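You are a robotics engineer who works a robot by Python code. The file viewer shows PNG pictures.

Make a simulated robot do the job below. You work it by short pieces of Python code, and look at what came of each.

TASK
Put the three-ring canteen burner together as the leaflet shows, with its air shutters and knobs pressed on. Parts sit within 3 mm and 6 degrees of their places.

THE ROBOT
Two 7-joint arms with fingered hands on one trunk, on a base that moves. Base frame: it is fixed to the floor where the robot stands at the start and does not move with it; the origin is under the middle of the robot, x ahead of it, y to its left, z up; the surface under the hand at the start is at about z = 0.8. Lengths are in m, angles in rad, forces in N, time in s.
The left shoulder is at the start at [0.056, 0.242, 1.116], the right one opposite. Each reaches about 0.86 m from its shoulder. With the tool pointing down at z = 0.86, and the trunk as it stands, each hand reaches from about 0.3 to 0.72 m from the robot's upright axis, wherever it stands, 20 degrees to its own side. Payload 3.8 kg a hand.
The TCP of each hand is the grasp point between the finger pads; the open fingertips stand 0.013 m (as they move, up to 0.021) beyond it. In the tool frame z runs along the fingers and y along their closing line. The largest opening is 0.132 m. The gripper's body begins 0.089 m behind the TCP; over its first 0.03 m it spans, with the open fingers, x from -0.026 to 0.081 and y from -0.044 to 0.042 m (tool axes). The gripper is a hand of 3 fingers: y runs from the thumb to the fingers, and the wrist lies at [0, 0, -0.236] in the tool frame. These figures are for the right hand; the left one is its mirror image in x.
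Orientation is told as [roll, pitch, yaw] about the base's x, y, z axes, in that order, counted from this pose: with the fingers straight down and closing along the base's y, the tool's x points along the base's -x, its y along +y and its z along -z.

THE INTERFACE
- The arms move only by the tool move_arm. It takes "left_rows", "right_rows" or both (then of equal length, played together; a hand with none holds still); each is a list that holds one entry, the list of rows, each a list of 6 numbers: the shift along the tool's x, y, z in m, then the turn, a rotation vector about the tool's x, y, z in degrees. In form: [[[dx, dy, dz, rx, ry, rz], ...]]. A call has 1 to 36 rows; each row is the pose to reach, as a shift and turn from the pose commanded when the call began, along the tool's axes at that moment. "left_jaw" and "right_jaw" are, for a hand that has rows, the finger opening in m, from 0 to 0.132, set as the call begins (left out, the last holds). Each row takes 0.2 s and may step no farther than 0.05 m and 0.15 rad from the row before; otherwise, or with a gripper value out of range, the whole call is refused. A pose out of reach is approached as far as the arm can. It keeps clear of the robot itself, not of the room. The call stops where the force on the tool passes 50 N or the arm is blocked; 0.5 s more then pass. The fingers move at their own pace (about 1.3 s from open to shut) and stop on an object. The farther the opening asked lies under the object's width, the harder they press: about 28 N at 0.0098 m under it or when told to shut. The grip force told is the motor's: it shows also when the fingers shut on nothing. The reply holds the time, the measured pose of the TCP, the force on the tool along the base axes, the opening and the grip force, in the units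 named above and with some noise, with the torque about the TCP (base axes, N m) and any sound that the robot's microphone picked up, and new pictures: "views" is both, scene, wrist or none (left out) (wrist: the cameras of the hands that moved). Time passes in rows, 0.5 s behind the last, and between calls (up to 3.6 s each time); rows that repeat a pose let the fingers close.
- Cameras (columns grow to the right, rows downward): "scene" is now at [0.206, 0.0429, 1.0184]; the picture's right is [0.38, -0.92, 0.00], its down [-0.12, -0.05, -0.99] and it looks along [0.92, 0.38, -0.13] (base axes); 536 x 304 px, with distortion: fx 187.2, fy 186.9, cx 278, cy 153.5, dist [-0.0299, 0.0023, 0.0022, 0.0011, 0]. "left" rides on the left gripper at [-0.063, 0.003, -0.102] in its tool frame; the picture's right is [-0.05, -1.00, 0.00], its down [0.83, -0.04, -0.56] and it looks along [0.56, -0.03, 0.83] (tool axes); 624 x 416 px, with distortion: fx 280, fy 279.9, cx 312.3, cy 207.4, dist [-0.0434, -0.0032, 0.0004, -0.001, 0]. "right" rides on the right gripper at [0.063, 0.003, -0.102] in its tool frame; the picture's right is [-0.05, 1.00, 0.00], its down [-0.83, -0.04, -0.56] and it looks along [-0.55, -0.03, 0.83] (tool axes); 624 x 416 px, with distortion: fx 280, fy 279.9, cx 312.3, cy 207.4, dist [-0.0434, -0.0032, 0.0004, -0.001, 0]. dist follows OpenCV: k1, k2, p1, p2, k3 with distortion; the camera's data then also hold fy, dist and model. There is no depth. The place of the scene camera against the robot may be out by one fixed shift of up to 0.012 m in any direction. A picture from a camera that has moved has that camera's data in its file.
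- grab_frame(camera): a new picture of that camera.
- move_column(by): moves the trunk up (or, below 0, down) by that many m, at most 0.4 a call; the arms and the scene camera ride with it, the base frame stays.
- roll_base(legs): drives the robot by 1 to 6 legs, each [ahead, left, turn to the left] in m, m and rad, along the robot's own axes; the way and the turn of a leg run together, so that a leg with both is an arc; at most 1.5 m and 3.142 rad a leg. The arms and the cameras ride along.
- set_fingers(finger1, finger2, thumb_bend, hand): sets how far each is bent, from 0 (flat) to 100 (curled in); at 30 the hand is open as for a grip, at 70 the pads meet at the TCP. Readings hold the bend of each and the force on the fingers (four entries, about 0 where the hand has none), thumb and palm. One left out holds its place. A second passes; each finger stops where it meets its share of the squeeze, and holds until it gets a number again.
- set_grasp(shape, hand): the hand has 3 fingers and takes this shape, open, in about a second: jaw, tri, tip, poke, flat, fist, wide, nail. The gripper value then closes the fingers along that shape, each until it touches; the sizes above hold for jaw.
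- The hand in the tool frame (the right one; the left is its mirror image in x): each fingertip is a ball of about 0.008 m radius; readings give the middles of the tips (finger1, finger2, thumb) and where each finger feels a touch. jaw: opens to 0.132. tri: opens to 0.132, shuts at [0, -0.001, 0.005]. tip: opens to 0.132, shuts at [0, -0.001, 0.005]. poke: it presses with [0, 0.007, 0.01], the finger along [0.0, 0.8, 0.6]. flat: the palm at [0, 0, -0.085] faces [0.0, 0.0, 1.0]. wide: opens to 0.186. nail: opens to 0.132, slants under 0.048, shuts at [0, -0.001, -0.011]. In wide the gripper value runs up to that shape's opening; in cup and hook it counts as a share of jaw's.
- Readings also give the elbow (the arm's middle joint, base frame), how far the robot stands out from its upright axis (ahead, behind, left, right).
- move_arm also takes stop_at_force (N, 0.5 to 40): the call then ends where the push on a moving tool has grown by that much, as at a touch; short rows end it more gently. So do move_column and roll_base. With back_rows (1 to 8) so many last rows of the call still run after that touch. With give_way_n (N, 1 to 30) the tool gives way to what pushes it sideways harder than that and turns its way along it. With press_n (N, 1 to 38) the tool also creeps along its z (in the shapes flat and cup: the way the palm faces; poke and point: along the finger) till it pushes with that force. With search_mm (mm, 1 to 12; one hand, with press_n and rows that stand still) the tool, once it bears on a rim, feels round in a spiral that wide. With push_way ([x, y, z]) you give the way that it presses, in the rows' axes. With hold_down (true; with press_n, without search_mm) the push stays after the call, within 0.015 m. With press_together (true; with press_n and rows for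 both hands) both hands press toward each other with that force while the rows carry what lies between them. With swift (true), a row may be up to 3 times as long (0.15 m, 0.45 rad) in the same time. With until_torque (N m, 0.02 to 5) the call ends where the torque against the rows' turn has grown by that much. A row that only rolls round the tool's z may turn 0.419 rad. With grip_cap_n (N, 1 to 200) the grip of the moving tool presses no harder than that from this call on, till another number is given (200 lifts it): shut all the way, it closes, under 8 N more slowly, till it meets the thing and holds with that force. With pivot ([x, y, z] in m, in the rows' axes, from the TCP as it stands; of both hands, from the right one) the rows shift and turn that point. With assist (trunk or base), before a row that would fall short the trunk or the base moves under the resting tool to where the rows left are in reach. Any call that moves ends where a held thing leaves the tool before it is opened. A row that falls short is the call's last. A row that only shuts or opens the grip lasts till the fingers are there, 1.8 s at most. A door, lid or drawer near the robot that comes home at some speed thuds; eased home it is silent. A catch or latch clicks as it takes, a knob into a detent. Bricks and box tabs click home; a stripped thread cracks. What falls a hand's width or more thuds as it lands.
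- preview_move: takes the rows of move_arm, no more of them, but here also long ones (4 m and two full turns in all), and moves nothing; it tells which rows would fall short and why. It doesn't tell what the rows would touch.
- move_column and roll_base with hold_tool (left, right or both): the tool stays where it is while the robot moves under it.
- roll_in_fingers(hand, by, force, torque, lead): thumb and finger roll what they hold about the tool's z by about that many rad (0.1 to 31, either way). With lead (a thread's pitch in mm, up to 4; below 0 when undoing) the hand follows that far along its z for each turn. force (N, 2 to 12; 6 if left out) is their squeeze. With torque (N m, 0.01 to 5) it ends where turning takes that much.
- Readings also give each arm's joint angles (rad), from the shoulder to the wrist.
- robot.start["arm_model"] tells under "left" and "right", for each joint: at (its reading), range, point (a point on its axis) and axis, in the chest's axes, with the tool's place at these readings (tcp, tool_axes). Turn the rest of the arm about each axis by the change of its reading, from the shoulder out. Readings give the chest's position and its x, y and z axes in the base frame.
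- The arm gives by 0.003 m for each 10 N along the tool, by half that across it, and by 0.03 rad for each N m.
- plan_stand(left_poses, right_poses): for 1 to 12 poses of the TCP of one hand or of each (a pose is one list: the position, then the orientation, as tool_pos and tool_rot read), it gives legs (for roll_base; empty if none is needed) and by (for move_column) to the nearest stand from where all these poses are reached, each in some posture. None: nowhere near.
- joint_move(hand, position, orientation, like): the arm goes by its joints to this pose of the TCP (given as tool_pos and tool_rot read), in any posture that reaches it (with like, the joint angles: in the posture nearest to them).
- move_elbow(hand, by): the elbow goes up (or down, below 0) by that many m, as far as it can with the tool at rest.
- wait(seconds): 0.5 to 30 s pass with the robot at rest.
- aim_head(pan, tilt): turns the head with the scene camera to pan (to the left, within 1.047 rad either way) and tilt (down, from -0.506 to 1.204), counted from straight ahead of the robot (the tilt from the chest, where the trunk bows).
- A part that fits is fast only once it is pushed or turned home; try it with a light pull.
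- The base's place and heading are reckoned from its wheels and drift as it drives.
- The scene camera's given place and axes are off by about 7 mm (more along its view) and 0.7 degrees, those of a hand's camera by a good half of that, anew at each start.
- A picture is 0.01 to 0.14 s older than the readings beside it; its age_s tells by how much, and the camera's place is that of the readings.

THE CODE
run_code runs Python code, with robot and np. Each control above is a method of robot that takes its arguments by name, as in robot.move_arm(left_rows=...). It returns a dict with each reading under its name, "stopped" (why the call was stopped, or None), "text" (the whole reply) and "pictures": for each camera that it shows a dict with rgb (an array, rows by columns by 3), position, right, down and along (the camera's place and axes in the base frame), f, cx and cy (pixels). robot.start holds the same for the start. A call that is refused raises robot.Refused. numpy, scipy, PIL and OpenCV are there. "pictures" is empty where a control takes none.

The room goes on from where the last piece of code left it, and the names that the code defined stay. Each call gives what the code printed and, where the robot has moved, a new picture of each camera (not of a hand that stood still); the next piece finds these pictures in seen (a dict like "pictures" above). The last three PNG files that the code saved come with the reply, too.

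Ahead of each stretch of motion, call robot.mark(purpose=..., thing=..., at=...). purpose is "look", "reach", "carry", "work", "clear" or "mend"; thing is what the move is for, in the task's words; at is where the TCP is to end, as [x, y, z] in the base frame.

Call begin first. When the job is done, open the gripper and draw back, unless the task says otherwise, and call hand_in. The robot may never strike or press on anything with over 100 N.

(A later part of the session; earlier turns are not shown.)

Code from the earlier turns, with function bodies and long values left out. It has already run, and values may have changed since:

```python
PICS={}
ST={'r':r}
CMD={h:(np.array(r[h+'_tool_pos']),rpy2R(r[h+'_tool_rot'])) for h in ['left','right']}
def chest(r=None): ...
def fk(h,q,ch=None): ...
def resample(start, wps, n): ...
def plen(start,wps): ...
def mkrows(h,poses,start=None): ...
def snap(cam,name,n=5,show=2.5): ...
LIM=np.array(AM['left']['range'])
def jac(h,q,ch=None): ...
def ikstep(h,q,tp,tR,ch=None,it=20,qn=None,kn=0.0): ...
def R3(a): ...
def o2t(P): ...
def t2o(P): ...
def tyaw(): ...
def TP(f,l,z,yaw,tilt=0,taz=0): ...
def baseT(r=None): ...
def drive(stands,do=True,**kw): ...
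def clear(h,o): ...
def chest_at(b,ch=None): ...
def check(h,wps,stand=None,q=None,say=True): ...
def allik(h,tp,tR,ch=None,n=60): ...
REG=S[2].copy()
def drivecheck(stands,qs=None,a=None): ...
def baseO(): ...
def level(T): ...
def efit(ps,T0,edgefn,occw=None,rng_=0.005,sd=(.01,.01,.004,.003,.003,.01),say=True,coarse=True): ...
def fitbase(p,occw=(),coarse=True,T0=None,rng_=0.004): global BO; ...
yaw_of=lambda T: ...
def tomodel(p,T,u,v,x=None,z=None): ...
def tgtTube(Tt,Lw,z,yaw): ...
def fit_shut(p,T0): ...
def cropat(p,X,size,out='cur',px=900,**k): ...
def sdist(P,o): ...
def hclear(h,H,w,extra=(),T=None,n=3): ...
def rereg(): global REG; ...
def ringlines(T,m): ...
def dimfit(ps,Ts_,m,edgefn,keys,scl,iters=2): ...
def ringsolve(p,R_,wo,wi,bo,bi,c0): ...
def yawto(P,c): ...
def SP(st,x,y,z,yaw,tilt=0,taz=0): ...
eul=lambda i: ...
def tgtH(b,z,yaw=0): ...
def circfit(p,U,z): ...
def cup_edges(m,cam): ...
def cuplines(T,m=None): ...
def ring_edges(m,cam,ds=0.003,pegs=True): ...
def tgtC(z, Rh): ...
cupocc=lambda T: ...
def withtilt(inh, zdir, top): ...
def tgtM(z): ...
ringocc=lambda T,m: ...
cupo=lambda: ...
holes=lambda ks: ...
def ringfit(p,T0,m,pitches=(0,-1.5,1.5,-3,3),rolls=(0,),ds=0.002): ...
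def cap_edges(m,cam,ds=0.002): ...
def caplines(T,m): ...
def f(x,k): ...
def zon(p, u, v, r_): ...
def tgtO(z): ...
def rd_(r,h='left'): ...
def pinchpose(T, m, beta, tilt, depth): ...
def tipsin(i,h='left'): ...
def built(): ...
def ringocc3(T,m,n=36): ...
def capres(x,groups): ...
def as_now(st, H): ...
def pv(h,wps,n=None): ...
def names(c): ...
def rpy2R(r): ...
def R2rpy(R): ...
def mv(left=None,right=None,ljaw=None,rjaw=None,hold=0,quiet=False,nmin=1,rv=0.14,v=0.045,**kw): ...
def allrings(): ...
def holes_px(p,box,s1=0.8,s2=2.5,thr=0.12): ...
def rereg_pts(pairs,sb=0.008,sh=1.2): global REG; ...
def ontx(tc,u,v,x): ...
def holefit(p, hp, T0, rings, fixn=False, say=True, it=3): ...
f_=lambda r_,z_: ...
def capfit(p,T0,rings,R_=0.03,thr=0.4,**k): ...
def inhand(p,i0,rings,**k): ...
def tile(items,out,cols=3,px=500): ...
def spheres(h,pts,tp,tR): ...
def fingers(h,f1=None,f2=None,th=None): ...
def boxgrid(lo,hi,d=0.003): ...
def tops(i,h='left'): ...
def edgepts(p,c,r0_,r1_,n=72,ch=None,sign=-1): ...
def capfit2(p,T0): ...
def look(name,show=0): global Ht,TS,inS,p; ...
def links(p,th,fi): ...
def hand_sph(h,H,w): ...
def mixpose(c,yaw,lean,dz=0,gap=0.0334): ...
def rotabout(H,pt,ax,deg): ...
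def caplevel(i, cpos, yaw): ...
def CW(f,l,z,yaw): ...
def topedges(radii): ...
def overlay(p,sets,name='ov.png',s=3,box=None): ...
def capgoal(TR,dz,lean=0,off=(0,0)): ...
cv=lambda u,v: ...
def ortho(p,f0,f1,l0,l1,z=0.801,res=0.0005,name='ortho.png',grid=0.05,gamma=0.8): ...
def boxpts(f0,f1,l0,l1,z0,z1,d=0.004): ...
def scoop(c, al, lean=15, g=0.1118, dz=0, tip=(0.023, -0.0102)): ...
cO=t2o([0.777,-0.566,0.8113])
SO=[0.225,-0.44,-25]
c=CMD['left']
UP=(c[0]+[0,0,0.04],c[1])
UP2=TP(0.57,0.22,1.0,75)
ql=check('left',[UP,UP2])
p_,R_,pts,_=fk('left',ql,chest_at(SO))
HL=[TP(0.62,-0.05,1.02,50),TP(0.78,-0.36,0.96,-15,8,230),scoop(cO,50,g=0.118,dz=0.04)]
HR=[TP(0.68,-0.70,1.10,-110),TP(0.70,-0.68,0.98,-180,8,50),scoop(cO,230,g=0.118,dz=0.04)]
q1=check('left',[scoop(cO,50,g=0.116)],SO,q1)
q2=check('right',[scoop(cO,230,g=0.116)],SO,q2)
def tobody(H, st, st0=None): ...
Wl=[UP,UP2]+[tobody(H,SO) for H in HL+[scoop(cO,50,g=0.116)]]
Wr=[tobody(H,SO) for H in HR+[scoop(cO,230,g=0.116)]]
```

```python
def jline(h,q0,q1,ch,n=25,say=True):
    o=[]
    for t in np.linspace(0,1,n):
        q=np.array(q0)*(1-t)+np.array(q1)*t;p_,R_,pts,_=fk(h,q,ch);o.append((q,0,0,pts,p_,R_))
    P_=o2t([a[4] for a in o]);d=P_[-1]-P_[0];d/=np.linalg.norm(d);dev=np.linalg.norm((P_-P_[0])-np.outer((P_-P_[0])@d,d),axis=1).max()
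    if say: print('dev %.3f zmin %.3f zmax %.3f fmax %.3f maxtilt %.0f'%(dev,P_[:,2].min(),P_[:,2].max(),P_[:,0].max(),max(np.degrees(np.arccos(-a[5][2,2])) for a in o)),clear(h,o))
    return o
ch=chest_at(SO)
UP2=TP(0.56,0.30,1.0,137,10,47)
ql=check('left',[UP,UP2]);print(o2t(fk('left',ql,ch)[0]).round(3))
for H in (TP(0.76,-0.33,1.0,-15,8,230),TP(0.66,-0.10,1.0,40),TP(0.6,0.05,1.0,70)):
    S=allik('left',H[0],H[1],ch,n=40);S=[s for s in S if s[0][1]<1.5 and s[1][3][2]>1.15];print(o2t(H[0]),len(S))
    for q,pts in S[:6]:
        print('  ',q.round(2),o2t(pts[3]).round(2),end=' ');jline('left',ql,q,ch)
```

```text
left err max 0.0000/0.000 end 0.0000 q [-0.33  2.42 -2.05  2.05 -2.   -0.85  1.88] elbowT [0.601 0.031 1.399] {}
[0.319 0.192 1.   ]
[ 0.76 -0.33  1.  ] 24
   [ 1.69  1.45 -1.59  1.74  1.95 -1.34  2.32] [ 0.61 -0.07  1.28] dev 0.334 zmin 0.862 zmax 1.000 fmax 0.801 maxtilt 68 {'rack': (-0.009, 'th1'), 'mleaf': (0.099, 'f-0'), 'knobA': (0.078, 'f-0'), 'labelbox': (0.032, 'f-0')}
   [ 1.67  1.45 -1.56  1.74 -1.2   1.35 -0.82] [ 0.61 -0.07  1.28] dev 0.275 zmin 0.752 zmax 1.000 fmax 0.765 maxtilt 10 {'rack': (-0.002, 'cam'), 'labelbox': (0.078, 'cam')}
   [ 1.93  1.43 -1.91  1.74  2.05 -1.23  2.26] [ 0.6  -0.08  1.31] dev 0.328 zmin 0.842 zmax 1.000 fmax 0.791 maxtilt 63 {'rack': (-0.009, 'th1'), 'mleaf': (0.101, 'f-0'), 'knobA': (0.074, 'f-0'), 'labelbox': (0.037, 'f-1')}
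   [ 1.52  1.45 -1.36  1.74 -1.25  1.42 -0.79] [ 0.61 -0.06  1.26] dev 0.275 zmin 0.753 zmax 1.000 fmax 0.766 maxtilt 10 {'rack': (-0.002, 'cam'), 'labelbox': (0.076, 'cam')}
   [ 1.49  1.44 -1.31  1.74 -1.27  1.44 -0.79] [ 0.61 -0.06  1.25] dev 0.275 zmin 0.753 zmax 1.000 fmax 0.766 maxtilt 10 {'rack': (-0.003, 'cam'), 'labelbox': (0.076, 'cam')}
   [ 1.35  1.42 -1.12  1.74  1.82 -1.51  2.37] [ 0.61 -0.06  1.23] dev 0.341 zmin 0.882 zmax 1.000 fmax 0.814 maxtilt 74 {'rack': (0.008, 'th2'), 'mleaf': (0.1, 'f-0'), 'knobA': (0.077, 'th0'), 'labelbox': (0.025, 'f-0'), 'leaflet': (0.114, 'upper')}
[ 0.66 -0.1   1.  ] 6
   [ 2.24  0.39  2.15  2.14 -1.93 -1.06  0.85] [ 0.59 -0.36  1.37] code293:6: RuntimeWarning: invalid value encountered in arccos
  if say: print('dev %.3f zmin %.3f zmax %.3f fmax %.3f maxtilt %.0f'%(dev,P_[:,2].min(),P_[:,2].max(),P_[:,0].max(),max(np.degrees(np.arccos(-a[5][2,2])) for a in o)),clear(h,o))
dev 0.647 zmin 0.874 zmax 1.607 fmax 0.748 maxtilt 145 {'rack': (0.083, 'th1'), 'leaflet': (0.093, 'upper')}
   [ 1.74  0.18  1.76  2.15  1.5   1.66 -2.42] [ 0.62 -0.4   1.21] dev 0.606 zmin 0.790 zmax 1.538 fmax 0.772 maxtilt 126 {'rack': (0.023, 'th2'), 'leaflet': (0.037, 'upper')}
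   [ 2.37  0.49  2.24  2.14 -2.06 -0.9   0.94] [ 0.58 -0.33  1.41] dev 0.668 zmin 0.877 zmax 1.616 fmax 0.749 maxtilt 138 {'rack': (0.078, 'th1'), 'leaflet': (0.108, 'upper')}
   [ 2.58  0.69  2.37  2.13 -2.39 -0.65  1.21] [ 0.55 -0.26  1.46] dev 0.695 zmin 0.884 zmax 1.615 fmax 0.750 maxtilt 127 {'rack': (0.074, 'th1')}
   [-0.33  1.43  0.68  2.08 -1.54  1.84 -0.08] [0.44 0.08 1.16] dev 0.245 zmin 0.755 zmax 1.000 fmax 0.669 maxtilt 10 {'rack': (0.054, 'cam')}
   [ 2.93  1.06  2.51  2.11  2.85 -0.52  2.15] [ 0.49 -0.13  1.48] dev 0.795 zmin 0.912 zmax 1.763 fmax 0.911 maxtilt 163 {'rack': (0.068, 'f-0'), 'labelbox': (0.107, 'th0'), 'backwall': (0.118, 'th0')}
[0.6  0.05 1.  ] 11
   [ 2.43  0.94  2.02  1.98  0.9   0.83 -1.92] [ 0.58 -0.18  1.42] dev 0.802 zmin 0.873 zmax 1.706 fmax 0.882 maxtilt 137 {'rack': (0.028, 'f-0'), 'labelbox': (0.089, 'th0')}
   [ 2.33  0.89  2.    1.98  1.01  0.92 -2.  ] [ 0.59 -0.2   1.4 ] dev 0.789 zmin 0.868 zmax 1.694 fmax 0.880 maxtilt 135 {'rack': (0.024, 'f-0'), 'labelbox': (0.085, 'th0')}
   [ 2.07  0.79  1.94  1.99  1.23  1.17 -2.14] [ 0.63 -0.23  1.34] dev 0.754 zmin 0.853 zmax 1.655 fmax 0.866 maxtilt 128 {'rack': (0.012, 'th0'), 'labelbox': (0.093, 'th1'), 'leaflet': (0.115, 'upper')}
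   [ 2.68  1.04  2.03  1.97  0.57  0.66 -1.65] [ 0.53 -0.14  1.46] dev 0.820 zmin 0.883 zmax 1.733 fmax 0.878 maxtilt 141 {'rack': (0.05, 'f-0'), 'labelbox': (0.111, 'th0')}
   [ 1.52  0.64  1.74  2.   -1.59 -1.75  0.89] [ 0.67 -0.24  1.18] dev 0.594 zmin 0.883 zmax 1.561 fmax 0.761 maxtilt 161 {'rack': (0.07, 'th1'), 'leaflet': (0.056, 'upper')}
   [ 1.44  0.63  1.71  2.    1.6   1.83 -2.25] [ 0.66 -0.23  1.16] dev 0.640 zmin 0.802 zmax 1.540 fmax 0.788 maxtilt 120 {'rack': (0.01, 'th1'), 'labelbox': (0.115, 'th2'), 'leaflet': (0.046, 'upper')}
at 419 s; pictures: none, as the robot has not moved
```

```python
def bodyof(rd,P_):
    b=rd['robot x, y, heading'];return R3(-b[2])@(np.array(P_)-[b[0],b[1],0])
last=None
for k,p_ in PICS.items():
    rd=p_.get('read')
    if rd and 'left_joint angles' in rd:
        q=np.array(rd['left_joint angles'])
        if last is None or np.abs(q-last).max()>0.25:
            R_=R3(-rd['robot x, y, heading'][2])@rpy2R(rd['left_tool_rot'])
            print(k,rd['time_s'],q.round(2),'tcp',bodyof(rd,rd['left_tool_pos']).round(2),'yaw %.0f'%((np.degrees(np.arctan2(R_[1,1],R_[0,1]))-90+90)%360-90),'elb',bodyof(rd,rd['left_elbow']).round(2));last=q
```

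```text
l0 12.2 [-0.14  2.02  0.57  1.3  -1.18  1.69  0.04] tcp [0.42 0.57 1.06] yaw 95 elb [0.12 0.53 1.25]
l2 16.0 [-0.98  2.56  0.59  0.2  -0.54  1.74  1.21] tcp [0.5  0.62 1.06] yaw 195 elb [0.27 0.44 1.22]
l3 21.7 [-0.64  1.26  1.19  1.76 -1.09  1.92 -0.16] tcp [0.2  0.53 0.97] yaw 85 elb [-0.07  0.54  1.11]
l4 23.0 [-0.48  1.33  0.91  1.69 -1.17  2.   -0.08] tcp [0.2  0.53 1.03] yaw 85 elb [-0.06  0.56  1.14]
l7 31.5 [-0.69  1.38  0.78  2.23 -1.8   1.52  0.64] tcp [0.24 0.52 0.95] yaw 106 elb [-0.08  0.56  1.17]
l8 34.1 [ 0.71  1.26 -0.27  1.15 -1.9   1.73  0.67] tcp [0.44 0.59 0.92] yaw 135 elb [0.15 0.53 1.12]
l9 35.6 [ 0.55  1.16 -0.29  1.19 -2.07  1.43  0.73] tcp [0.46 0.61 0.83] yaw 136 elb [0.13 0.52 1.07]
l10 37.4 [ 0.82  1.06 -0.41  1.16 -2.23  1.51  0.96] tcp [0.54 0.55 0.88] yaw 142 elb [0.2  0.49 1.08]
l13 43.0 [ 0.7   1.17 -0.32  1.44 -2.16  1.63  1.07] tcp [0.5  0.54 0.92] yaw 142 elb [0.16 0.52 1.1 ]
l14 46.7 [ 0.28  1.47  0.09  2.1  -1.38  1.59 -0.58] tcp [0.34 0.36 1.  ] yaw 20 elb [0.06 0.56 1.15]
r17 79.5 [ 0.95  1.15 -0.48  1.9  -1.48  1.74 -0.76] tcp [0.42 0.24 1.  ] yaw -5 elb [0.22 0.49 1.12]
l18 89.1 [ 1.18  0.5  -0.9   1.48 -1.83  1.57 -0.83] tcp [0.46 0.01 0.87] yaw -18 elb [0.31 0.31 1.06]
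r19 96.3 [ 1.35  0.9  -0.83  1.39 -1.66  1.8  -0.14] tcp [0.53 0.22 1.  ] yaw 41 elb [0.3  0.4  1.17]
l22 115.7 [ 0.46  1.91 -1.06  1.06 -0.86  1.16  0.47] tcp [0.24 0.76 0.93] yaw 160 elb [0.05 0.55 1.26]
l23 117.3 [ 0.48  1.65 -1.05  0.67 -0.91  1.22  0.1 ] tcp [0.23 0.81 0.87] yaw 149 elb [0.08 0.56 1.19]
l26 128.1 [ 0.73  1.52 -0.76  2.41 -1.73  1.44 -1.36] tcp [0.29 0.3  0.9 ] yaw -50 elb [0.13 0.55 1.18]
l29 137.1 [ 0.66  1.48 -0.73  1.28 -1.55  1.34 -2.09] tcp [0.41 0.59 0.86] yaw -27 elb [0.12 0.55 1.16]
l32 144.3 [ 0.8   1.35 -0.84  2.49 -1.76  1.65  0.41] tcp [0.25 0.27 0.89] yaw 40 elb [0.16 0.53 1.14]
l35 154.6 [ 0.98  1.06 -0.68  1.08 -1.78  1.64  0.96] tcp [0.52 0.44 0.86] yaw 138 elb [0.23 0.48 1.1 ]
l39 169.6 [ 1.5   0.35 -0.96  1.22 -1.84  1.78  1.97] tcp [ 0.51 -0.02  0.97] yaw 140 elb [0.35 0.23 1.15]
l40 171.9 [ 1.13  0.7  -0.95  1.8  -1.83  1.64  2.48] tcp [0.42 0.08 0.88] yaw 163 elb [0.3  0.37 1.08]
l42 178.0 [ 1.24  1.16 -0.84  1.78 -1.59  1.76  1.21] tcp [0.46 0.27 1.  ] yaw 110 elb [0.25 0.48 1.18]
l45 226.5 [ 1.27  0.8  -1.    0.81 -1.78  1.5   0.04] tcp [0.6  0.35 0.87] yaw 79 elb [0.3  0.39 1.13]
l49 244.7 [ 1.3   0.67 -1.    1.54 -1.83  1.7   2.09] tcp [0.49 0.1  0.91] yaw 149 elb [0.32 0.35 1.12]
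l53 258.3 [ 1.23  1.12 -0.87  1.72 -1.63  1.74  1.09] tcp [0.47 0.27 0.98] yaw 105 elb [0.25 0.47 1.17]
l54 261.1 [ 1.12  0.92 -0.98  1.14 -1.8   1.46  0.68] tcp [0.55 0.34 0.83] yaw 106 elb [0.27 0.43 1.11]
l60 289.7 [ 0.82  1.36 -0.9   2.   -2.05  1.17  0.92] tcp [0.46 0.34 0.86] yaw 92 elb [0.16 0.53 1.14]
l63 295.9 [ 0.91  1.56 -0.75  2.09 -1.78  1.29  0.84] tcp [0.44 0.36 0.97] yaw 91 elb [0.13 0.55 1.21]
l65 303.2 [ 0.79  1.4  -0.7   1.16 -1.23  1.41 -1.41] tcp [0.47 0.51 0.91] yaw 18 elb [0.15 0.54 1.16]
l69 313.1 [ 0.72  1.82 -0.75  1.5  -1.3   1.43  1.  ] tcp [0.36 0.6  0.99] yaw 150 elb [0.07 0.56 1.26]
l71 319.6 [ 0.39  2.02 -1.26  1.19 -0.68  0.73  1.72] tcp [0.2  0.81 0.92] yaw 240 elb [0.02 0.54 1.3 ]
l72 321.0 [ 0.37  1.7  -1.28  0.81 -0.63  0.76  1.58] tcp [0.2  0.85 0.84] yaw 240 elb [0.05 0.56 1.2 ]
l74 327.5 [ 0.22  1.83 -1.3   1.11 -0.5   0.54  1.56] tcp [0.15 0.82 0.82] yaw 241 elb [0.03 0.56 1.24]
l75 329.3 [ 0.41  1.55 -1.26  0.51 -0.62  1.15  1.47] tcp [0.16 0.82 0.82] yaw 241 elb [0.06 0.56 1.16]
l78 333.6 [ 0.35  1.78 -1.24  0.81 -0.61  1.08  1.56] tcp [0.16 0.81 0.87] yaw 241 elb [0.04 0.56 1.22]
l87 344.8 [ 0.25  2.06 -1.28  1.31 -0.52  0.84  1.64] tcp [0.14 0.75 0.89] yaw 241 elb [0.02 0.54 1.31]
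l89 350.6 [ 0.32  1.9  -1.29  1.26 -0.66  0.78  0.27] tcp [0.16 0.74 0.83] yaw 156 elb [0.03 0.55 1.26]
l102 376.8 [ 0.27  1.8  -1.29  1.04 -0.55  0.85  0.68] tcp [0.14 0.78 0.82] yaw 189 elb [0.03 0.56 1.23]
l107 391.6 [ 0.24  1.9  -1.25  1.38 -1.05  0.56  1.19] tcp [0.14 0.77 0.81] yaw 188 elb [0.03 0.55 1.26]
l116 403.8 [ 0.25  1.9  -1.25  1.45 -1.37  0.5   1.5 ] tcp [0.15 0.77 0.8 ] yaw 188 elb [0.03 0.55 1.26]
l119 413.1 [-0.12  2.15 -2.2   1.98 -1.48 -0.87  1.44] tcp [-0.21  0.65  0.92] yaw 188 elb [0.01 0.52 1.34]
at 419 s; pictures: none, as the robot has not moved
```

```python
UP2=TP(0.60,0.36,0.985,137,8,47)
ql=check('left',[UP,UP2]);print(o2t(fk('left',ql,ch)[0]).round(3))
drivecheck([SO],qs={'left':ql,'right':ST['r']['right_joint angles']})
HL=[TP(0.58,0.25,0.985,120),TP(0.78,0.05,0.985,70),TP(0.84,-0.25,0.97,10),scoop(cO,50,g=0.118,dz=0.04)]
q1=check('left',HL,SO,ql);q1=check('left',[scoop(cO,50,g=0.116)],SO,q1)
Wl=[UP,UP2]+[tobody(H,SO) for H in HL+[scoop(cO,50,g=0.116)]]
print(pv('left',Wl,36)['text'])
```

```text
left err max 0.0000/0.000 end 0.0000 q [-0.3   2.24 -2.06  1.71 -2.08 -0.95  2.09] elbowT [0.613 0.074 1.359] {}
[0.329 0.264 0.985]
arms on the drive: {('right', 'leaflet'): (0.081, 'f+0')}
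left err max 0.1307/0.507 end 0.1307 q [-1.15  2.57  0.59  1.73 -2.86 -0.29  0.57] elbowT [ 0.599 -0.123  1.303] {'labelbox': (0.108, 'th0'), 'backwall': (0.096, 'cam')}
left err max 0.1528/0.485 end 0.1528 q [-1.15  2.57  0.57  1.77 -2.86 -0.24  0.55] elbowT [ 0.599 -0.123  1.302] {'backwall': (0.101, 'cam')}
left hand would fall short: row 17, 18, 19, 20, 21, 22, 23, 24, 25, 26, 27, 28, 29, 30, 31, 32, 33, 34, 35, 36 (row 17: joint 2, 5 at its end (1 is at the shoulder); short by 0.012 m and 0.035 rad; another posture of the arm reaches the last pose; with assist the robot looks for a place from which the rows are in reach)
left fingertips at the last pose, as now bent (base frame): [[0.836, -0.38, 0.806], [0.823, -0.359, 0.804], [0.776, -0.408, 0.811]]
at 419 s; pictures: scene
```

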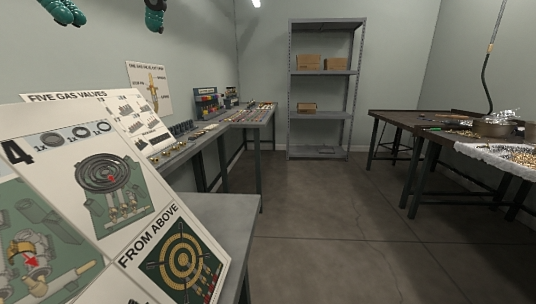

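```python
def swivel(h,q,by,ch):
    q=np.array(q,float);p0,R0,pts,_=fk(h,q,ch);z0=pts[3][2];sg=None
    for i in range(600):
        p_,R_,pts,J=jac(h,q,ch);nv=np.linalg.svd(J)[2][-1]
        if sg is None:
            if (fk(h,q+0.01*nv,ch)[2][3][2]-pts[3][2])*by<0: nv=-nv
        elif nv@sg<0: nv=-nv
        sg=nv;q2=ikstep(h,q+0.02*nv,p0,R0,ch)[0]
        if (q2<=LIM[:,0]+1e-3).any() or (q2>=LIM[:,1]-1e-3).any(): break
        q=q2
        if abs(fk(h,q,ch)[2][3][2]-z0)>=abs(by):break
    return q
ch=chest_at(SO)
for k,Hs in enumerate(([],HL[:1],HL[:2])):
    qa=check('left',Hs,SO,ql,say=False) if Hs else ql
    for by in (-0.08,-0.14,-0.2):
        qb=swivel('left',qa,by,ch);print(k,by,qa.round(2),'->',qb.round(2),o2t(fk('left',qb,ch)[2][3]).round(3))
        check('left',HL[k:]+[scoop(cO,50,g=0.116)],SO,qb)
```

```text
0 -0.08 [-0.3   2.24 -2.06  1.71 -2.08 -0.95  2.09] -> [-1.14  2.19 -1.47  1.72 -1.78 -1.18  1.99] [0.506 0.016 1.306]
left err max 0.1528/0.505 end 0.1528 q [-1.15  2.57  0.57  1.77 -2.86 -0.24  0.55] elbowT [ 0.599 -0.123  1.302] {'labelbox': (0.108, 'th0'), 'backwall': (0.096, 'cam')}
0 -0.14 [-0.3   2.24 -2.06  1.71 -2.08 -0.95  2.09] -> [-1.14  2.19 -1.47  1.72 -1.78 -1.18  1.99] [0.506 0.016 1.306]
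left err max 0.1528/0.505 end 0.1528 q [-1.15  2.57  0.57  1.77 -2.86 -0.24  0.55] elbowT [ 0.599 -0.123  1.302] {'labelbox': (0.108, 'th0'), 'backwall': (0.096, 'cam')}
0 -0.2 [-0.3   2.24 -2.06  1.71 -2.08 -0.95  2.09] -> [-1.14  2.19 -1.47  1.72 -1.78 -1.18  1.99] [0.506 0.016 1.306]
left err max 0.1528/0.505 end 0.1528 q [-1.15  2.57  0.57  1.77 -2.86 -0.24  0.55] elbowT [ 0.599 -0.123  1.302] {'labelbox': (0.108, 'th0'), 'backwall': (0.096, 'cam')}
1 -0.08 [-0.46  2.28 -1.29  1.25 -2.74 -1.03  2.36] -> [-1.14  2.39 -1.1   1.24 -2.18 -1.22  2.11] [ 0.552 -0.035  1.308]
left err max 0.1528/0.506 end 0.1528 q [-1.15  2.57  0.57  1.77 -2.86 -0.24  0.55] elbowT [ 0.599 -0.123  1.302] {'labelbox': (0.108, 'th0'), 'backwall': (0.096, 'cam')}
1 -0.14 [-0.46  2.28 -1.29  1.25 -2.74 -1.03  2.36] -> [-1.14  2.39 -1.1   1.24 -2.18 -1.22  2.11] [ 0.552 -0.035  1.308]
left err max 0.1528/0.506 end 0.1528 q [-1.15  2.57  0.57  1.77 -2.86 -0.24  0.55] elbowT [ 0.599 -0.123  1.302] {'labelbox': (0.108, 'th0'), 'backwall': (0.096, 'cam')}
1 -0.2 [-0.46  2.28 -1.29  1.25 -2.74 -1.03  2.36] -> [-1.14  2.39 -1.1   1.24 -2.18 -1.22  2.11] [ 0.552 -0.035  1.308]
left err max 0.1528/0.506 end 0.1528 q [-1.15  2.57  0.57  1.77 -2.86 -0.24  0.55] elbowT [ 0.599 -0.123  1.302] {'labelbox': (0.108, 'th0'), 'backwall': (0.096, 'cam')}
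2 -0.08 [-0.84  2.57 -0.54  1.19 -2.86 -1.03  2.1 ] -> [-0.84  2.57 -0.54  1.19 -2.86 -1.03  2.1 ] [ 0.567 -0.1    1.351]
left err max 0.1528/0.505 end 0.1528 q [-1.15  2.57  0.57  1.77 -2.86 -0.24  0.55] elbowT [ 0.599 -0.123  1.302] {'labelbox': (0.106, 'th0'), 'backwall': (0.096, 'cam')}
2 -0.14 [-0.84  2.57 -0.54  1.19 -2.86 -1.03  2.1 ] -> [-0.84  2.57 -0.54  1.19 -2.86 -1.03  2.1 ] [ 0.567 -0.1    1.351]
left err max 0.1528/0.505 end 0.1528 q [-1.15  2.57  0.57  1.77 -2.86 -0.24  0.55] elbowT [ 0.599 -0.123  1.302] {'labelbox': (0.106, 'th0'), 'backwall': (0.096, 'cam')}
2 -0.2 [-0.84  2.57 -0.54  1.19 -2.86 -1.03  2.1 ] -> [-0.84  2.57 -0.54  1.19 -2.86 -1.03  2.1 ] [ 0.567 -0.1    1.351]
left err max 0.1528/0.505 end 0.1528 q [-1.15  2.57  0.57  1.77 -2.86 -0.24  0.55] elbowT [ 0.599 -0.123  1.302] {'labelbox': (0.106, 'th0'), 'backwall': (0.096, 'cam')}
at 419 s; pictures: none, as the robot has not moved
```

```python
def selfmotion(h,q,ch,sgn=1,n=400,every=12):
    q=np.array(q,float);p0,R0,pts,_=fk(h,q,ch);sg=None;out=[]
    for i in range(n):
        p_,R_,pts,J=jac(h,q,ch);nv=np.linalg.svd(J)[2][-1]
        if sg is None: nv=nv*np.sign(nv[0])*sgn
        elif nv@sg<0: nv=-nv
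        sg=nv;q2=ikstep(h,q+0.02*nv,p0,R0,ch)[0]
        if (q2<=LIM[:,0]+1e-3).any() or (q2>=LIM[:,1]-1e-3).any(): break
        q=q2
        if i%every==0: out.append(q.copy())
    return out
for k,Hs in enumerate(([],HL[:1])):
    qa=check('left',Hs,SO,ql,say=False) if Hs else ql
    print('pose',k)
    for q in selfmotion('left',qa,ch,every=20): print('  ',q.round(2),o2t(fk('left',q,ch)[2][3]).round(3))
print(o2t(fk('left',ql,ch)[2]).round(3))
```

```text
pose 0
   [-0.28  2.24 -2.07  1.71 -2.09 -0.94  2.09] [0.464 0.012 1.36 ]
   [ 0.01  2.3  -2.23  1.7  -2.25 -0.84  2.18] [0.438 0.01  1.379]
   [ 0.26  2.38 -2.33  1.69 -2.48 -0.75  2.32] [0.405 0.008 1.397]
   [ 0.45  2.48 -2.37  1.68 -2.74 -0.68  2.51] [0.368 0.006 1.408]
pose 1
   [-0.45  2.28 -1.29  1.25 -2.75 -1.03  2.37] [ 0.496 -0.005  1.352]
[[ 0.296 -0.282  1.181]
 [ 0.32  -0.218  1.183]
 [ 0.368 -0.155  1.24 ]
 [ 0.465  0.012  1.359]
 [ 0.427  0.098  1.324]
 [ 0.319  0.232  1.219]
 [ 0.321  0.24   1.164]]
at 419 s; pictures: none, as the robot has not moved
```

```python
c=CMD['left'];stC=baseT()
UP=(c[0]+[0,0,0.06],c[1])
ql=check('left',[UP]);drivecheck([SO],qs={'left':ql,'right':ST['r']['right_joint angles']})
def fromC(f,l,z,yaw,tilt,taz): return tobody(TP(f,l,z,yaw,tilt,taz),stC,SO)
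for A in ([fromC(0.72,0.245,0.95,137,22,47),fromC(0.82,0.17,0.94,137,22,47),fromC(0.90,0.12,0.94,130,10,47)],
          [fromC(0.72,0.245,0.95,137,30,60),fromC(0.82,0.17,0.94,130,28,47),fromC(0.90,0.10,0.94,120,8,47)],
          [fromC(0.70,0.245,0.94,137,20,47),fromC(0.79,0.17,0.93,137,20,47),fromC(0.88,0.15,0.93,137,18,47),fromC(0.92,0.08,0.94,120,5,47)]):
    print([o2t(a[0]).round(3) for a in A])
    for k in range(1,len(A)+1): check('left',A[:k],SO,ql)
    HL=A+[TP(0.80,-0.02,0.96,70),TP(0.84,-0.27,0.95,10),scoop(cO,50,g=0.118,dz=0.04)]
    q1=check('left',HL,SO,ql);q1=check('left',[scoop(cO,50,g=0.116)],SO,q1)
    Wl=[UP]+[tobody(H,SO) for H in HL+[scoop(cO,50,g=0.116)]]
    print(pv('left',Wl,36)['text'][:300])
```

```text
left err max 0.0000/0.000 end 0.0000 q [-0.17  2.26 -2.2   2.01 -1.64 -0.91  1.56] elbowT [0.602 0.077 1.369] {}
arms on the drive: {('right', 'leaflet'): (0.081, 'f+0')}
[array([0.487, 0.213, 0.95 ]), array([0.61 , 0.189, 0.94 ]), array([0.703, 0.179, 0.94 ])]
left err max 0.0000/0.000 end 0.0000 q [-0.27  2.49 -1.52  2.05 -1.75 -0.28  1.98] elbowT [ 0.479 -0.049  1.409] {}
left err max 0.0000/0.000 end 0.0000 q [-0.63  2.57 -1.02  1.86 -2.23 -0.27  2.78] elbowT [ 0.537 -0.088  1.383] {'rack': (0.105, 'f+0')}
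left err max 0.0067/0.034 end 0.0067 q [-1.06  2.57 -0.81  1.36 -2.33 -0.8   3.  ] elbowT [ 0.579 -0.091  1.321] {'rack': (0.086, 'f+0')}
left err max 0.1307/0.507 end 0.1307 q [-1.15  2.57  0.59  1.73 -2.86 -0.29  0.57] elbowT [ 0.599 -0.123  1.303] {'rack': (0.087, 'f+0'), 'labelbox': (0.084, 'th0'), 'backwall': (0.096, 'cam')}
left err max 0.1528/0.485 end 0.1528 q [-1.15  2.57  0.57  1.77 -2.86 -0.24  0.55] elbowT [ 0.599 -0.123  1.302] {'backwall': (0.101, 'cam')}
left hand would fall short: row 10, 11, 16, 17, 18, 19, 20, 21, 22, 23, 24, 25, 26, 27, 28, 29, 30, 31, 32, 33, 34, 35, 36 (row 10: joint 2, 7 at its end (1 is at the shoulder); short by 0.036 m and 0.087 rad; another posture of the arm reaches the last pose; with assist the robot looks for a place 
[array([0.487, 0.213, 0.95 ]), array([0.61 , 0.189, 0.94 ]), array([0.712, 0.161, 0.94 ])]
left err max 0.0000/0.000 end 0.0000 q [-0.46  2.54 -1.32  2.13 -0.89 -0.2   1.23] elbowT [ 0.508 -0.071  1.401] {}
left err max 0.0000/0.000 end 0.0000 q [-0.43  2.52 -1.05  1.95 -0.89  0.02  1.24] elbowT [ 0.51  -0.068  1.398] {'rack': (0.104, 'f+0')}
left err max 0.0000/0.000 end 0.0000 q [ 0.15  2.14 -1.01  1.4  -0.78  0.85  0.72] elbowT [0.471 0.026 1.333] {'rack': (0.086, 'f+0')}
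left err max 0.0000/0.000 end 0.0000 q [ 1.2   0.64 -0.84  0.86 -1.73  1.52 -1.48] elbowT [ 0.65  -0.254  1.093] {'rack': (0.086, 'f+0'), 'labelbox': (0.084, 'th0'), 'leaflet': (0.015, 'upper'), 'backwall': (0.096, 'cam')}
left err max 0.0000/0.000 end 0.0000 q [ 1.18  0.59 -0.85  0.77 -1.75  1.45 -1.54] elbowT [ 0.643 -0.266  1.078] {'leaflet': (0.004, 'upper'), 'backwall': (0.1, 'cam')}
every row is in reach
left fingertips at the last pose, as now bent (base frame): [[0.836, -0.38, 0.806], [0.823, -0.359, 0.804], [0.776, -0.408, 0.811]]
[array([0.469, 0.204, 0.94 ]), array([0.583, 0.176, 0.93 ]), array([0.672, 0.197, 0.93 ]), array([0.739, 0.151, 0.94 ])]
left err max 0.0000/0.000 end 0.0000 q [-0.24  2.47 -1.57  2.07 -1.73 -0.3   1.92] elbowT [ 0.474 -0.042  1.407] {}
left err max 0.0000/0.000 end 0.0000 q [-0.62  2.57 -1.06  1.94 -2.01 -0.28  2.54] elbowT [ 0.535 -0.087  1.385] {'rack': (0.116, 'f+0')}
left err max 0.0037/0.018 end 0.0037 q [-0.94  2.57 -0.84  1.56 -2.29 -0.52  3.  ] elbowT [ 0.571 -0.092  1.339] {'rack': (0.075, 'f+0')}
left err max 0.0057/0.029 end 0.0051 q [-1.14  2.57 -0.71  1.19 -2.42 -0.96  3.  ] elbowT [ 0.585 -0.091  1.306] {'rack': (0.075, 'f+0'), 'mleaf': (0.114, 'th1')}
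left err max 0.1307/0.507 end 0.1307 q [-1.15  2.57  0.59  1.73 -2.86 -0.29  0.57] elbowT [ 0.599 -0.123  1.303] {'rack': (0.075, 'f+0'), 'mleaf': (0.114, 'th1'), 'labelbox': (0.084, 'th0'), 'backwall': (0.096, 'cam')}
left err max 0.1528/0.485 end 0.1528 q [-1.15  2.57  0.57  1.77 -2.86 -0.24  0.55] elbowT [ 0.599 -0.123  1.302] {'backwall': (0.101, 'cam')}
left hand would fall short: row 10, 11, 12, 17, 18, 19, 20, 21, 22, 23, 24, 25, 26, 27, 28, 29, 30, 31, 32, 33, 34, 35, 36 (row 10: joint 2, 7 at its end (1 is at the shoulder); short by 0.025 m and 0.07 rad; another posture of the arm reaches the last pose; with assist the robot looks for a place f
at 419 s; pictures: scene
```

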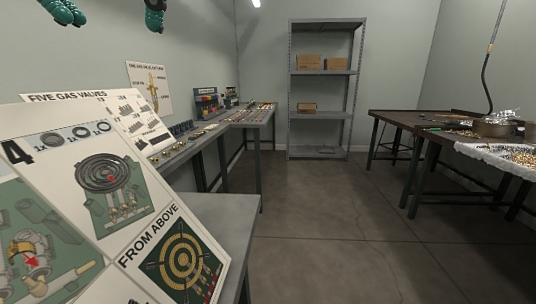

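```python
A=[fromC(0.72,0.245,0.95,137,30,60),fromC(0.82,0.17,0.94,130,28,47),fromC(0.90,0.10,0.94,120,8,47)]
for dz in (0.14,0.18):
    HL=A+[TP(0.80,-0.02,0.98,70),TP(0.83,-0.27,0.99,10),scoop(cO,50,g=0.118,dz=dz)]
    q1=check('left',HL,SO,ql)
robot.mark(purpose='clear',thing='small cap',at=list(map(float,UP[0])))
r=mv(left=[(UP[0],UP[1],0.025)],ljaw=0.03,grip_cap_n=200)
print(r['left_fingertips'],r['left_shape'])
robot.mark(purpose='reach',thing='outer cap',at=list(map(float,scoop(cO,50)[0])))
drivecheck([SO]);r=drive([SO])
```

```text
left err max 0.0000/0.000 end 0.0000 q [ 1.31  0.72 -0.77  0.97 -1.69  1.69 -1.38] elbowT [ 0.661 -0.244  1.135] {'rack': (0.086, 'f+0'), 'labelbox': (0.101, 'th0'), 'leaflet': (0.035, 'upper'), 'backwall': (0.099, 'cam')}
left err max 0.0000/0.000 end 0.0000 q [ 1.37  0.74 -0.76  0.98 -1.67  1.75 -1.36] elbowT [ 0.664 -0.245  1.155] {'rack': (0.086, 'f+0'), 'labelbox': (0.101, 'th0'), 'leaflet': (0.044, 'upper'), 'backwall': (0.099, 'cam')}
t 420.2 stopped: None | base [0.2319, -0.1792, -0.687] chest [0.214, -0.1658, 1.1838]
left pos [0.4865, 0.4453, 0.9627] rot [-19.3   5.6 147.7] F [0.4, 0.0, 0.6] M [-0.01, 0.02, -0.03] w 0.0293 g 0.0 q [-0.182, 2.26, -2.185, 2.009, -1.639, -0.909, 1.571] elb [0.5639, 0.1993, 1.3702]
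  >> left joints allow a turn about the tool's z of: [4.538, -1.396]
  T [0.5737 0.3331 0.9627] err [ 0.0009  0.0005 -0.0005] elbowT [0.601 0.077 1.37 ] ff [0.0, 0.1, 0.1, 0.1, 0.1, 0.0]
[[-0.0119, 0.0231, -0.0107], [0.0124, 0.0228, -0.011], [0.0004, -0.024, -0.012]] nail
arms on the drive: {('right', 'leaflet'): (0.081, 'f+0')}
leg [ 0.151 -0.153  0.451] min clearance table, mailer [0.014 0.017]
t 422.6 stopped: None | base [0.3011, -0.3824, -0.226] chest [0.2816, -0.3784, 1.1841]
left pos [0.253, 0.2914, 0.9624] rot [-19.3   5.5 174.2] F [0.5, -0.7, 0.4] M [0.01, -0.04, 0.0] w 0.0299 g 0.0 q [-0.182, 2.258, -2.185, 2.009, -1.639, -0.909, 1.571] elb [0.4336, 0.1088, 1.3656]
right pos [0.7693, -0.5706, 1.1491] rot [  3.4  -9.7 -33.2] F [-0.6, -0.7, 0.2] M [0.03, 0.0, -0.01] w 0.0614 g 0.2 q [1.855, 0.787, -1.124, 1.494, 1.665, -1.759, -0.096] elb [0.5359, -0.7734, 1.2941]
stand (table coords) [  0.227  -0.441 -24.425]
at 423 s; pictures: scene, right, left
```

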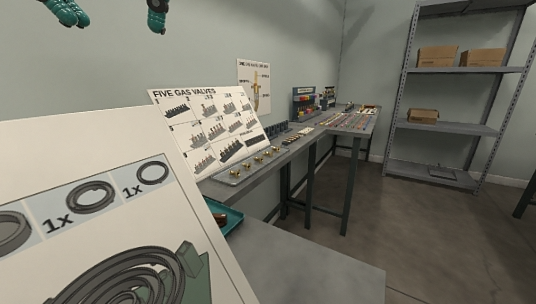

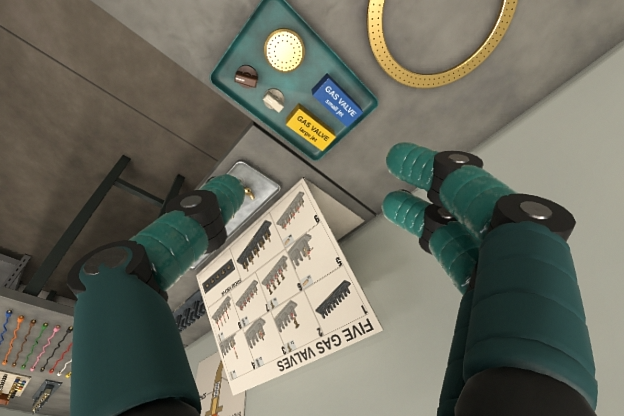

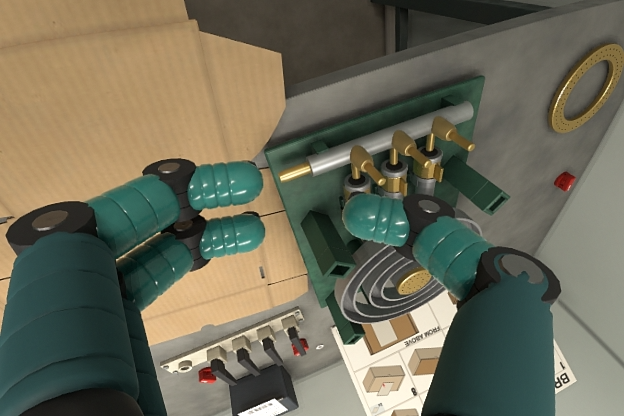

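```python
p=snap('left','l124',n=3,show=0);pr=snap('right','r42',n=3,show=0);ps=snap('scene','s14',n=3,show=0)
REG0=REG.copy()
BO=level(baseO());fitbase(p,allrings(),rng_=0.014);print(o2t(BO[0]).round(4),yaw_of(BO)-tyaw())
overlay(p,[(efit.items[0][1],(255,0,0))],box=(250,50,540,360),s=3)
ortho(pr,0.55,1.0,-0.90,-0.40,z=0.81);
```

```text
efit n 794 score 0.656 shift mm [ 4.4 -7.4 -0.6] rot deg [ 0.03  0.09 -0.47]
[0.5794 0.3437 0.8155] -12.014655222486319
at 423 s; pictures: ov.png, ortho.png
```

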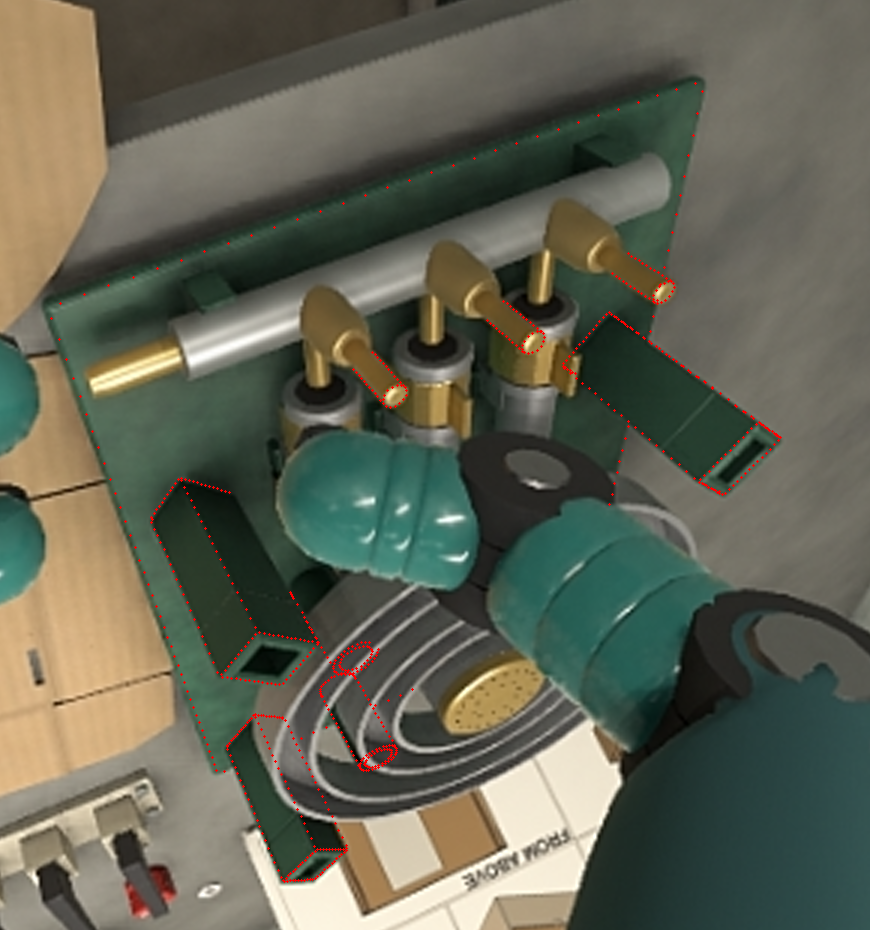

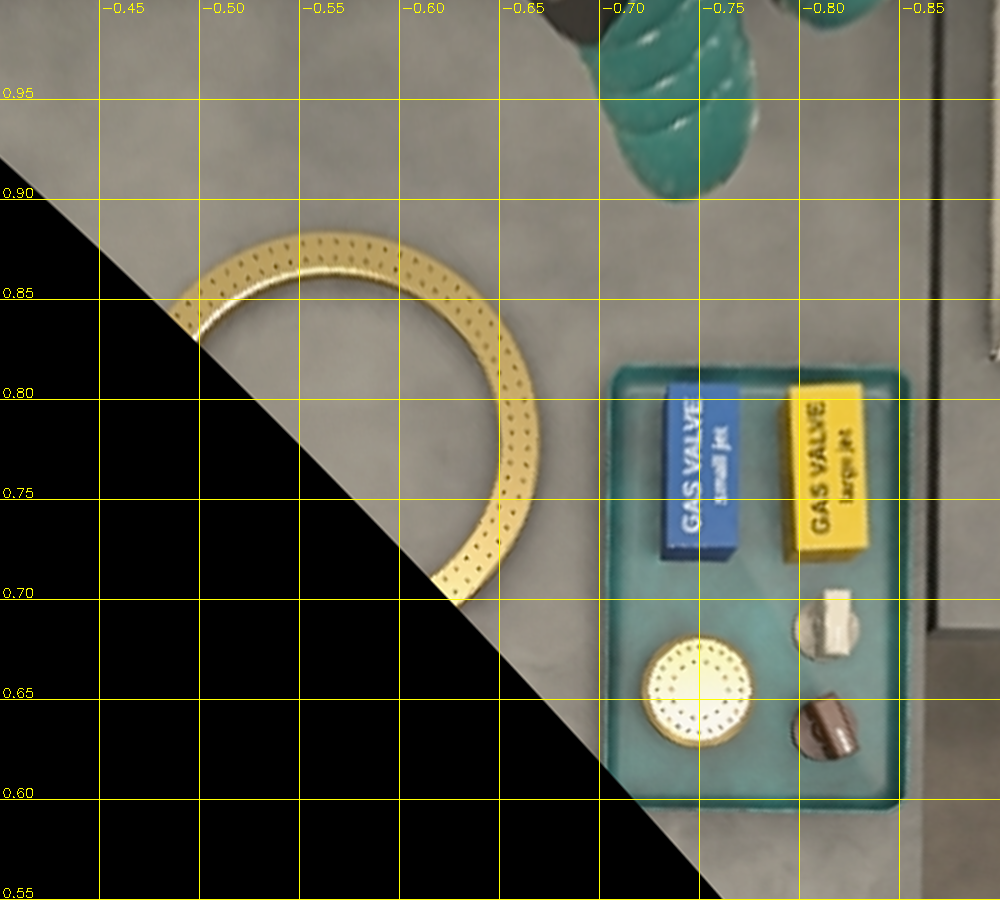

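```python
cO=t2o([0.778,-0.565,0.8113]);stO=baseT()
def fromC(f,l,z,yaw,tilt,taz): return tobody(TP(f,l,z,yaw,tilt,taz),stC,stO)
A=[fromC(0.72,0.245,0.96,137,30,60),fromC(0.82,0.17,0.95,130,28,47),fromC(0.90,0.10,0.95,120,8,47)]
HL=A+[TP(0.80,-0.02,0.98,70),TP(0.83,-0.27,0.99,10),scoop(cO,50,g=0.118,dz=0.17)]
HR=[TP(0.67,-0.71,1.13,-110),TP(0.70,-0.67,1.05,-180,8,50),scoop(cO,230,g=0.118,dz=0.17)]
q1=check('left',HL);q2=check('right',HR)
for by in (0.04,0.08):
    for h,q,al in (('left',q1,50),('right',q2,230)):
        qq=swivel(h,q,by,chest());print(by,qq.round(2),end=' ');check(h,[scoop(cO,al,g=0.116)],None,qq)
n=36;rl=mkrows('left',resample(CMD['left'],HL,n));rr=mkrows('right',resample(CMD['right'],HR,n))
print(plen(CMD['left'],HL),plen(CMD['right'],HR))
print(robot.preview_move(left_rows=[rl],right_rows=[rr])['text'][:600])
```

```text
left err max 0.0000/0.000 end 0.0000 q [ 1.36  0.74 -0.79  1.   -1.65  1.72 -1.35] elbowT [ 0.666 -0.241  1.153] {'rack': (0.096, 'f+0'), 'labelbox': (0.103, 'th0'), 'leaflet': (0.043, 'upper'), 'backwall': (0.098, 'cam')}
right err max 0.0000/0.000 end 0.0000 q [ 1.65  0.56 -1.31  1.3   1.67 -1.29  2.91] elbowT [ 0.424 -0.839  1.21 ] {'leaflet': (0.119, 'fore')}
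0.04 [ 1.5   0.83 -1.16  1.   -1.36  1.56 -1.37] left err max 0.0000/0.000 end 0.0000 q [ 1.28  0.65 -1.21  0.79 -1.44  1.31 -1.53] elbowT [ 0.656 -0.26   1.108] {'leaflet': (0.022, 'upper'), 'backwall': (0.099, 'cam')}
0.04 [ 1.79  0.58 -1.55  1.3   1.87 -1.14  2.87] right err max 0.0000/0.000 end 0.0000 q [ 1.54  0.42 -1.66  1.13  1.74 -0.91  2.81] elbowT [ 0.436 -0.809  1.151] {'leaflet': (0.042, 'fore'), 'tray': (0.014, 'f+1')}
0.08 [ 1.66  0.86 -1.53  1.   -1.08  1.4  -1.42] left err max 0.0000/0.000 end 0.0000 q [ 1.41  0.67 -1.56  0.8  -1.13  1.18 -1.57] elbowT [ 0.662 -0.267  1.137] {'leaflet': (0.037, 'upper'), 'backwall': (0.099, 'cam')}
0.08 [ 1.94  0.57 -1.81  1.3   2.11 -0.98  2.79] right err max 0.0000/0.000 end 0.0000 q [ 1.67  0.39 -1.9   1.13  2.   -0.76  2.75] elbowT [ 0.447 -0.794  1.184] {'leaflet': (0.044, 'fore'), 'tray': (0.014, 'f+1')}
32.86968993156111 22.10015911364056
every row is in reach
left fingertips at the last pose, as now bent (base frame): [[0.933, -0.296, 0.98], [0.912, -0.284, 0.98], [0.901, -0.33, 0.993]]
right fingertips at the last pose, as now bent (base frame): [[0.814, -0.514, 0.961], [0.792, -0.502, 0.961], [0.839, -0.441, 0.982]]
at 423 s; pictures: scene
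```

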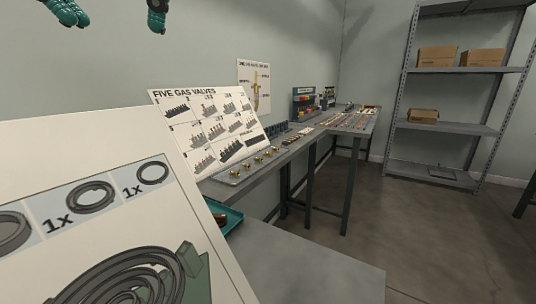

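```python
W4=[0.089,0.24,0.7]
q1g=check('left',[scoop(cO,50,g=0.116)],None,swivel('left',q1,0.06,chest()),say=False);q2g=check('right',[scoop(cO,230,g=0.116)],None,swivel('right',q2,0.03,chest()),say=False)
for al in (78,90,100):
    cB=t2o([0.575,0.351,0.897])
    for h,q,a in (('left',q1g,0),('right',q2g,180)):
        Hs=[scoop(cO+[0,0,0.13],50+a,g=0.105),tobody(scoop(cB+[0,0,0.05],al+a,g=0.105),W4),tobody(scoop(cB,al+a,g=0.105),W4)]
        print(al,end=' ');check(h,Hs,None,q)
```

```text
78 left err max 0.0000/0.000 end 0.0000 q [ 1.42  0.99 -1.39  1.46 -1.32  1.22 -1.1 ] elbowT [ 0.664 -0.176  1.185] {'leaflet': (0.034, 'upper'), 'backwall': (0.101, 'cam')}
78 right err max 0.0000/0.000 end 0.0000 q [ 1.81  0.58 -1.8   1.54  1.84 -0.83  3.  ] elbowT [ 0.423 -0.833  1.25 ] {'leaflet': (0.045, 'fore'), 'tray': (0.023, 'f+1')}
90 left err max 0.0000/0.000 end 0.0000 q [ 1.42  1.07 -1.42  1.61 -1.37  1.13 -0.81] elbowT [ 0.659 -0.153  1.193] {'leaflet': (0.034, 'upper'), 'backwall': (0.101, 'cam')}
90 right err max 0.0000/0.000 end 0.0000 q [ 1.62  0.57 -1.53  1.41  1.74 -1.07  2.69] elbowT [ 0.42  -0.845  1.194] {'leaflet': (0.045, 'fore'), 'tray': (0.023, 'f+1')}
100 left err max 0.0000/0.000 end 0.0000 q [ 1.42  1.12 -1.44  1.72 -1.43  1.07 -0.56] elbowT [ 0.655 -0.139  1.2  ] {'leaflet': (0.034, 'upper'), 'backwall': (0.101, 'cam')}
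100 right err max 0.0000/0.000 end 0.0000 q [ 1.6   0.52 -1.49  1.27  1.8  -1.14  2.42] elbowT [ 0.427 -0.833  1.185] {'leaflet': (0.045, 'fore'), 'tray': (0.022, 'f+1')}
at 423 s; pictures: none, as the robot has not moved
```

```python
AL=52
HL=A+[TP(0.80,-0.02,0.98,70),TP(0.83,-0.27,0.99,10),scoop(cO,AL,g=0.118,dz=0.16)]
HR=[TP(0.67,-0.71,1.13,-110),TP(0.70,-0.67,1.05,-180,8,50),scoop(cO,AL+180,g=0.118,dz=0.16)]
r=robot.set_grasp(shape='nail',hand='right');ST['r']=r
r=mv(left=HL,right=HR,rjaw=0.03,grip_cap_n=200)
check('left',[scoop(cO,AL,g=0.116)]);check('right',[scoop(cO,AL+180,g=0.116)])
print(r['left_fingertips'],r['right_fingertips'])
```

```text
t 431.7 stopped: None | base [0.3012, -0.3826, -0.224] chest [0.2819, -0.3782, 1.1837]
left pos [0.9061, -0.3091, 0.9646] rot [-15.   -0.1 -26.5] F [0.1, 0.2, -0.3] M [0.03, 0.02, 0.0] w 0.0299 g 0.0 q [1.328, 0.757, -0.787, 1.045, -1.651, 1.705, -1.302] elb [0.6874, -0.0904, 1.1467]
right pos [0.8237, -0.4769, 0.9678] rot [-14.9   0.  153.3] F [0.2, 0.9, -0.1] M [-0.02, 0.02, 0.01] w 0.0312 g 0.1 q [1.628, 0.546, -1.285, 1.271, 1.656, -1.304, 2.852] elb [0.576, -0.7318, 1.2003]
  >> left joints allow a turn about the tool's z of: [1.571, -4.363]
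  >> right joints allow a turn about the tool's z of: [0.175, -5.76]
  T [ 0.8348 -0.4897  0.9646] err [-0.0009  0.0018 -0.0005] elbowT [ 0.664 -0.232  1.147] ff [0.0, 0.0, 0.0, 0.1, 0.0, 0.0]
  T [ 0.7207 -0.6377  0.9678] err [-0.0001  0.0007  0.0027] elbowT [ 0.427 -0.838  1.2  ] ff [0.1, 0.1, 0.0, 0.0, 0.0, 0.0]
left err max 0.0000/0.000 end 0.0000 q [ 1.16  0.61 -0.86  0.84 -1.75  1.44 -1.47] elbowT [ 0.646 -0.253  1.074] {'leaflet': (0.005, 'upper'), 'backwall': (0.102, 'cam')}
right err max 0.0000/0.000 end 0.0000 q [ 1.41  0.41 -1.4   1.1   1.52 -1.07  2.76] elbowT [ 0.426 -0.813  1.112] {'leaflet': (0.041, 'fore'), 'tray': (0.012, 'f+1')}
[[-0.0119, 0.0231, -0.0107], [0.0124, 0.0228, -0.011], [0.0004, -0.024, -0.012]] [[0.012, 0.0233, -0.0101], [-0.0124, 0.0236, -0.0111], [-0.0004, -0.024, -0.0121]]
at 432 s; pictures: scene, right, left
```

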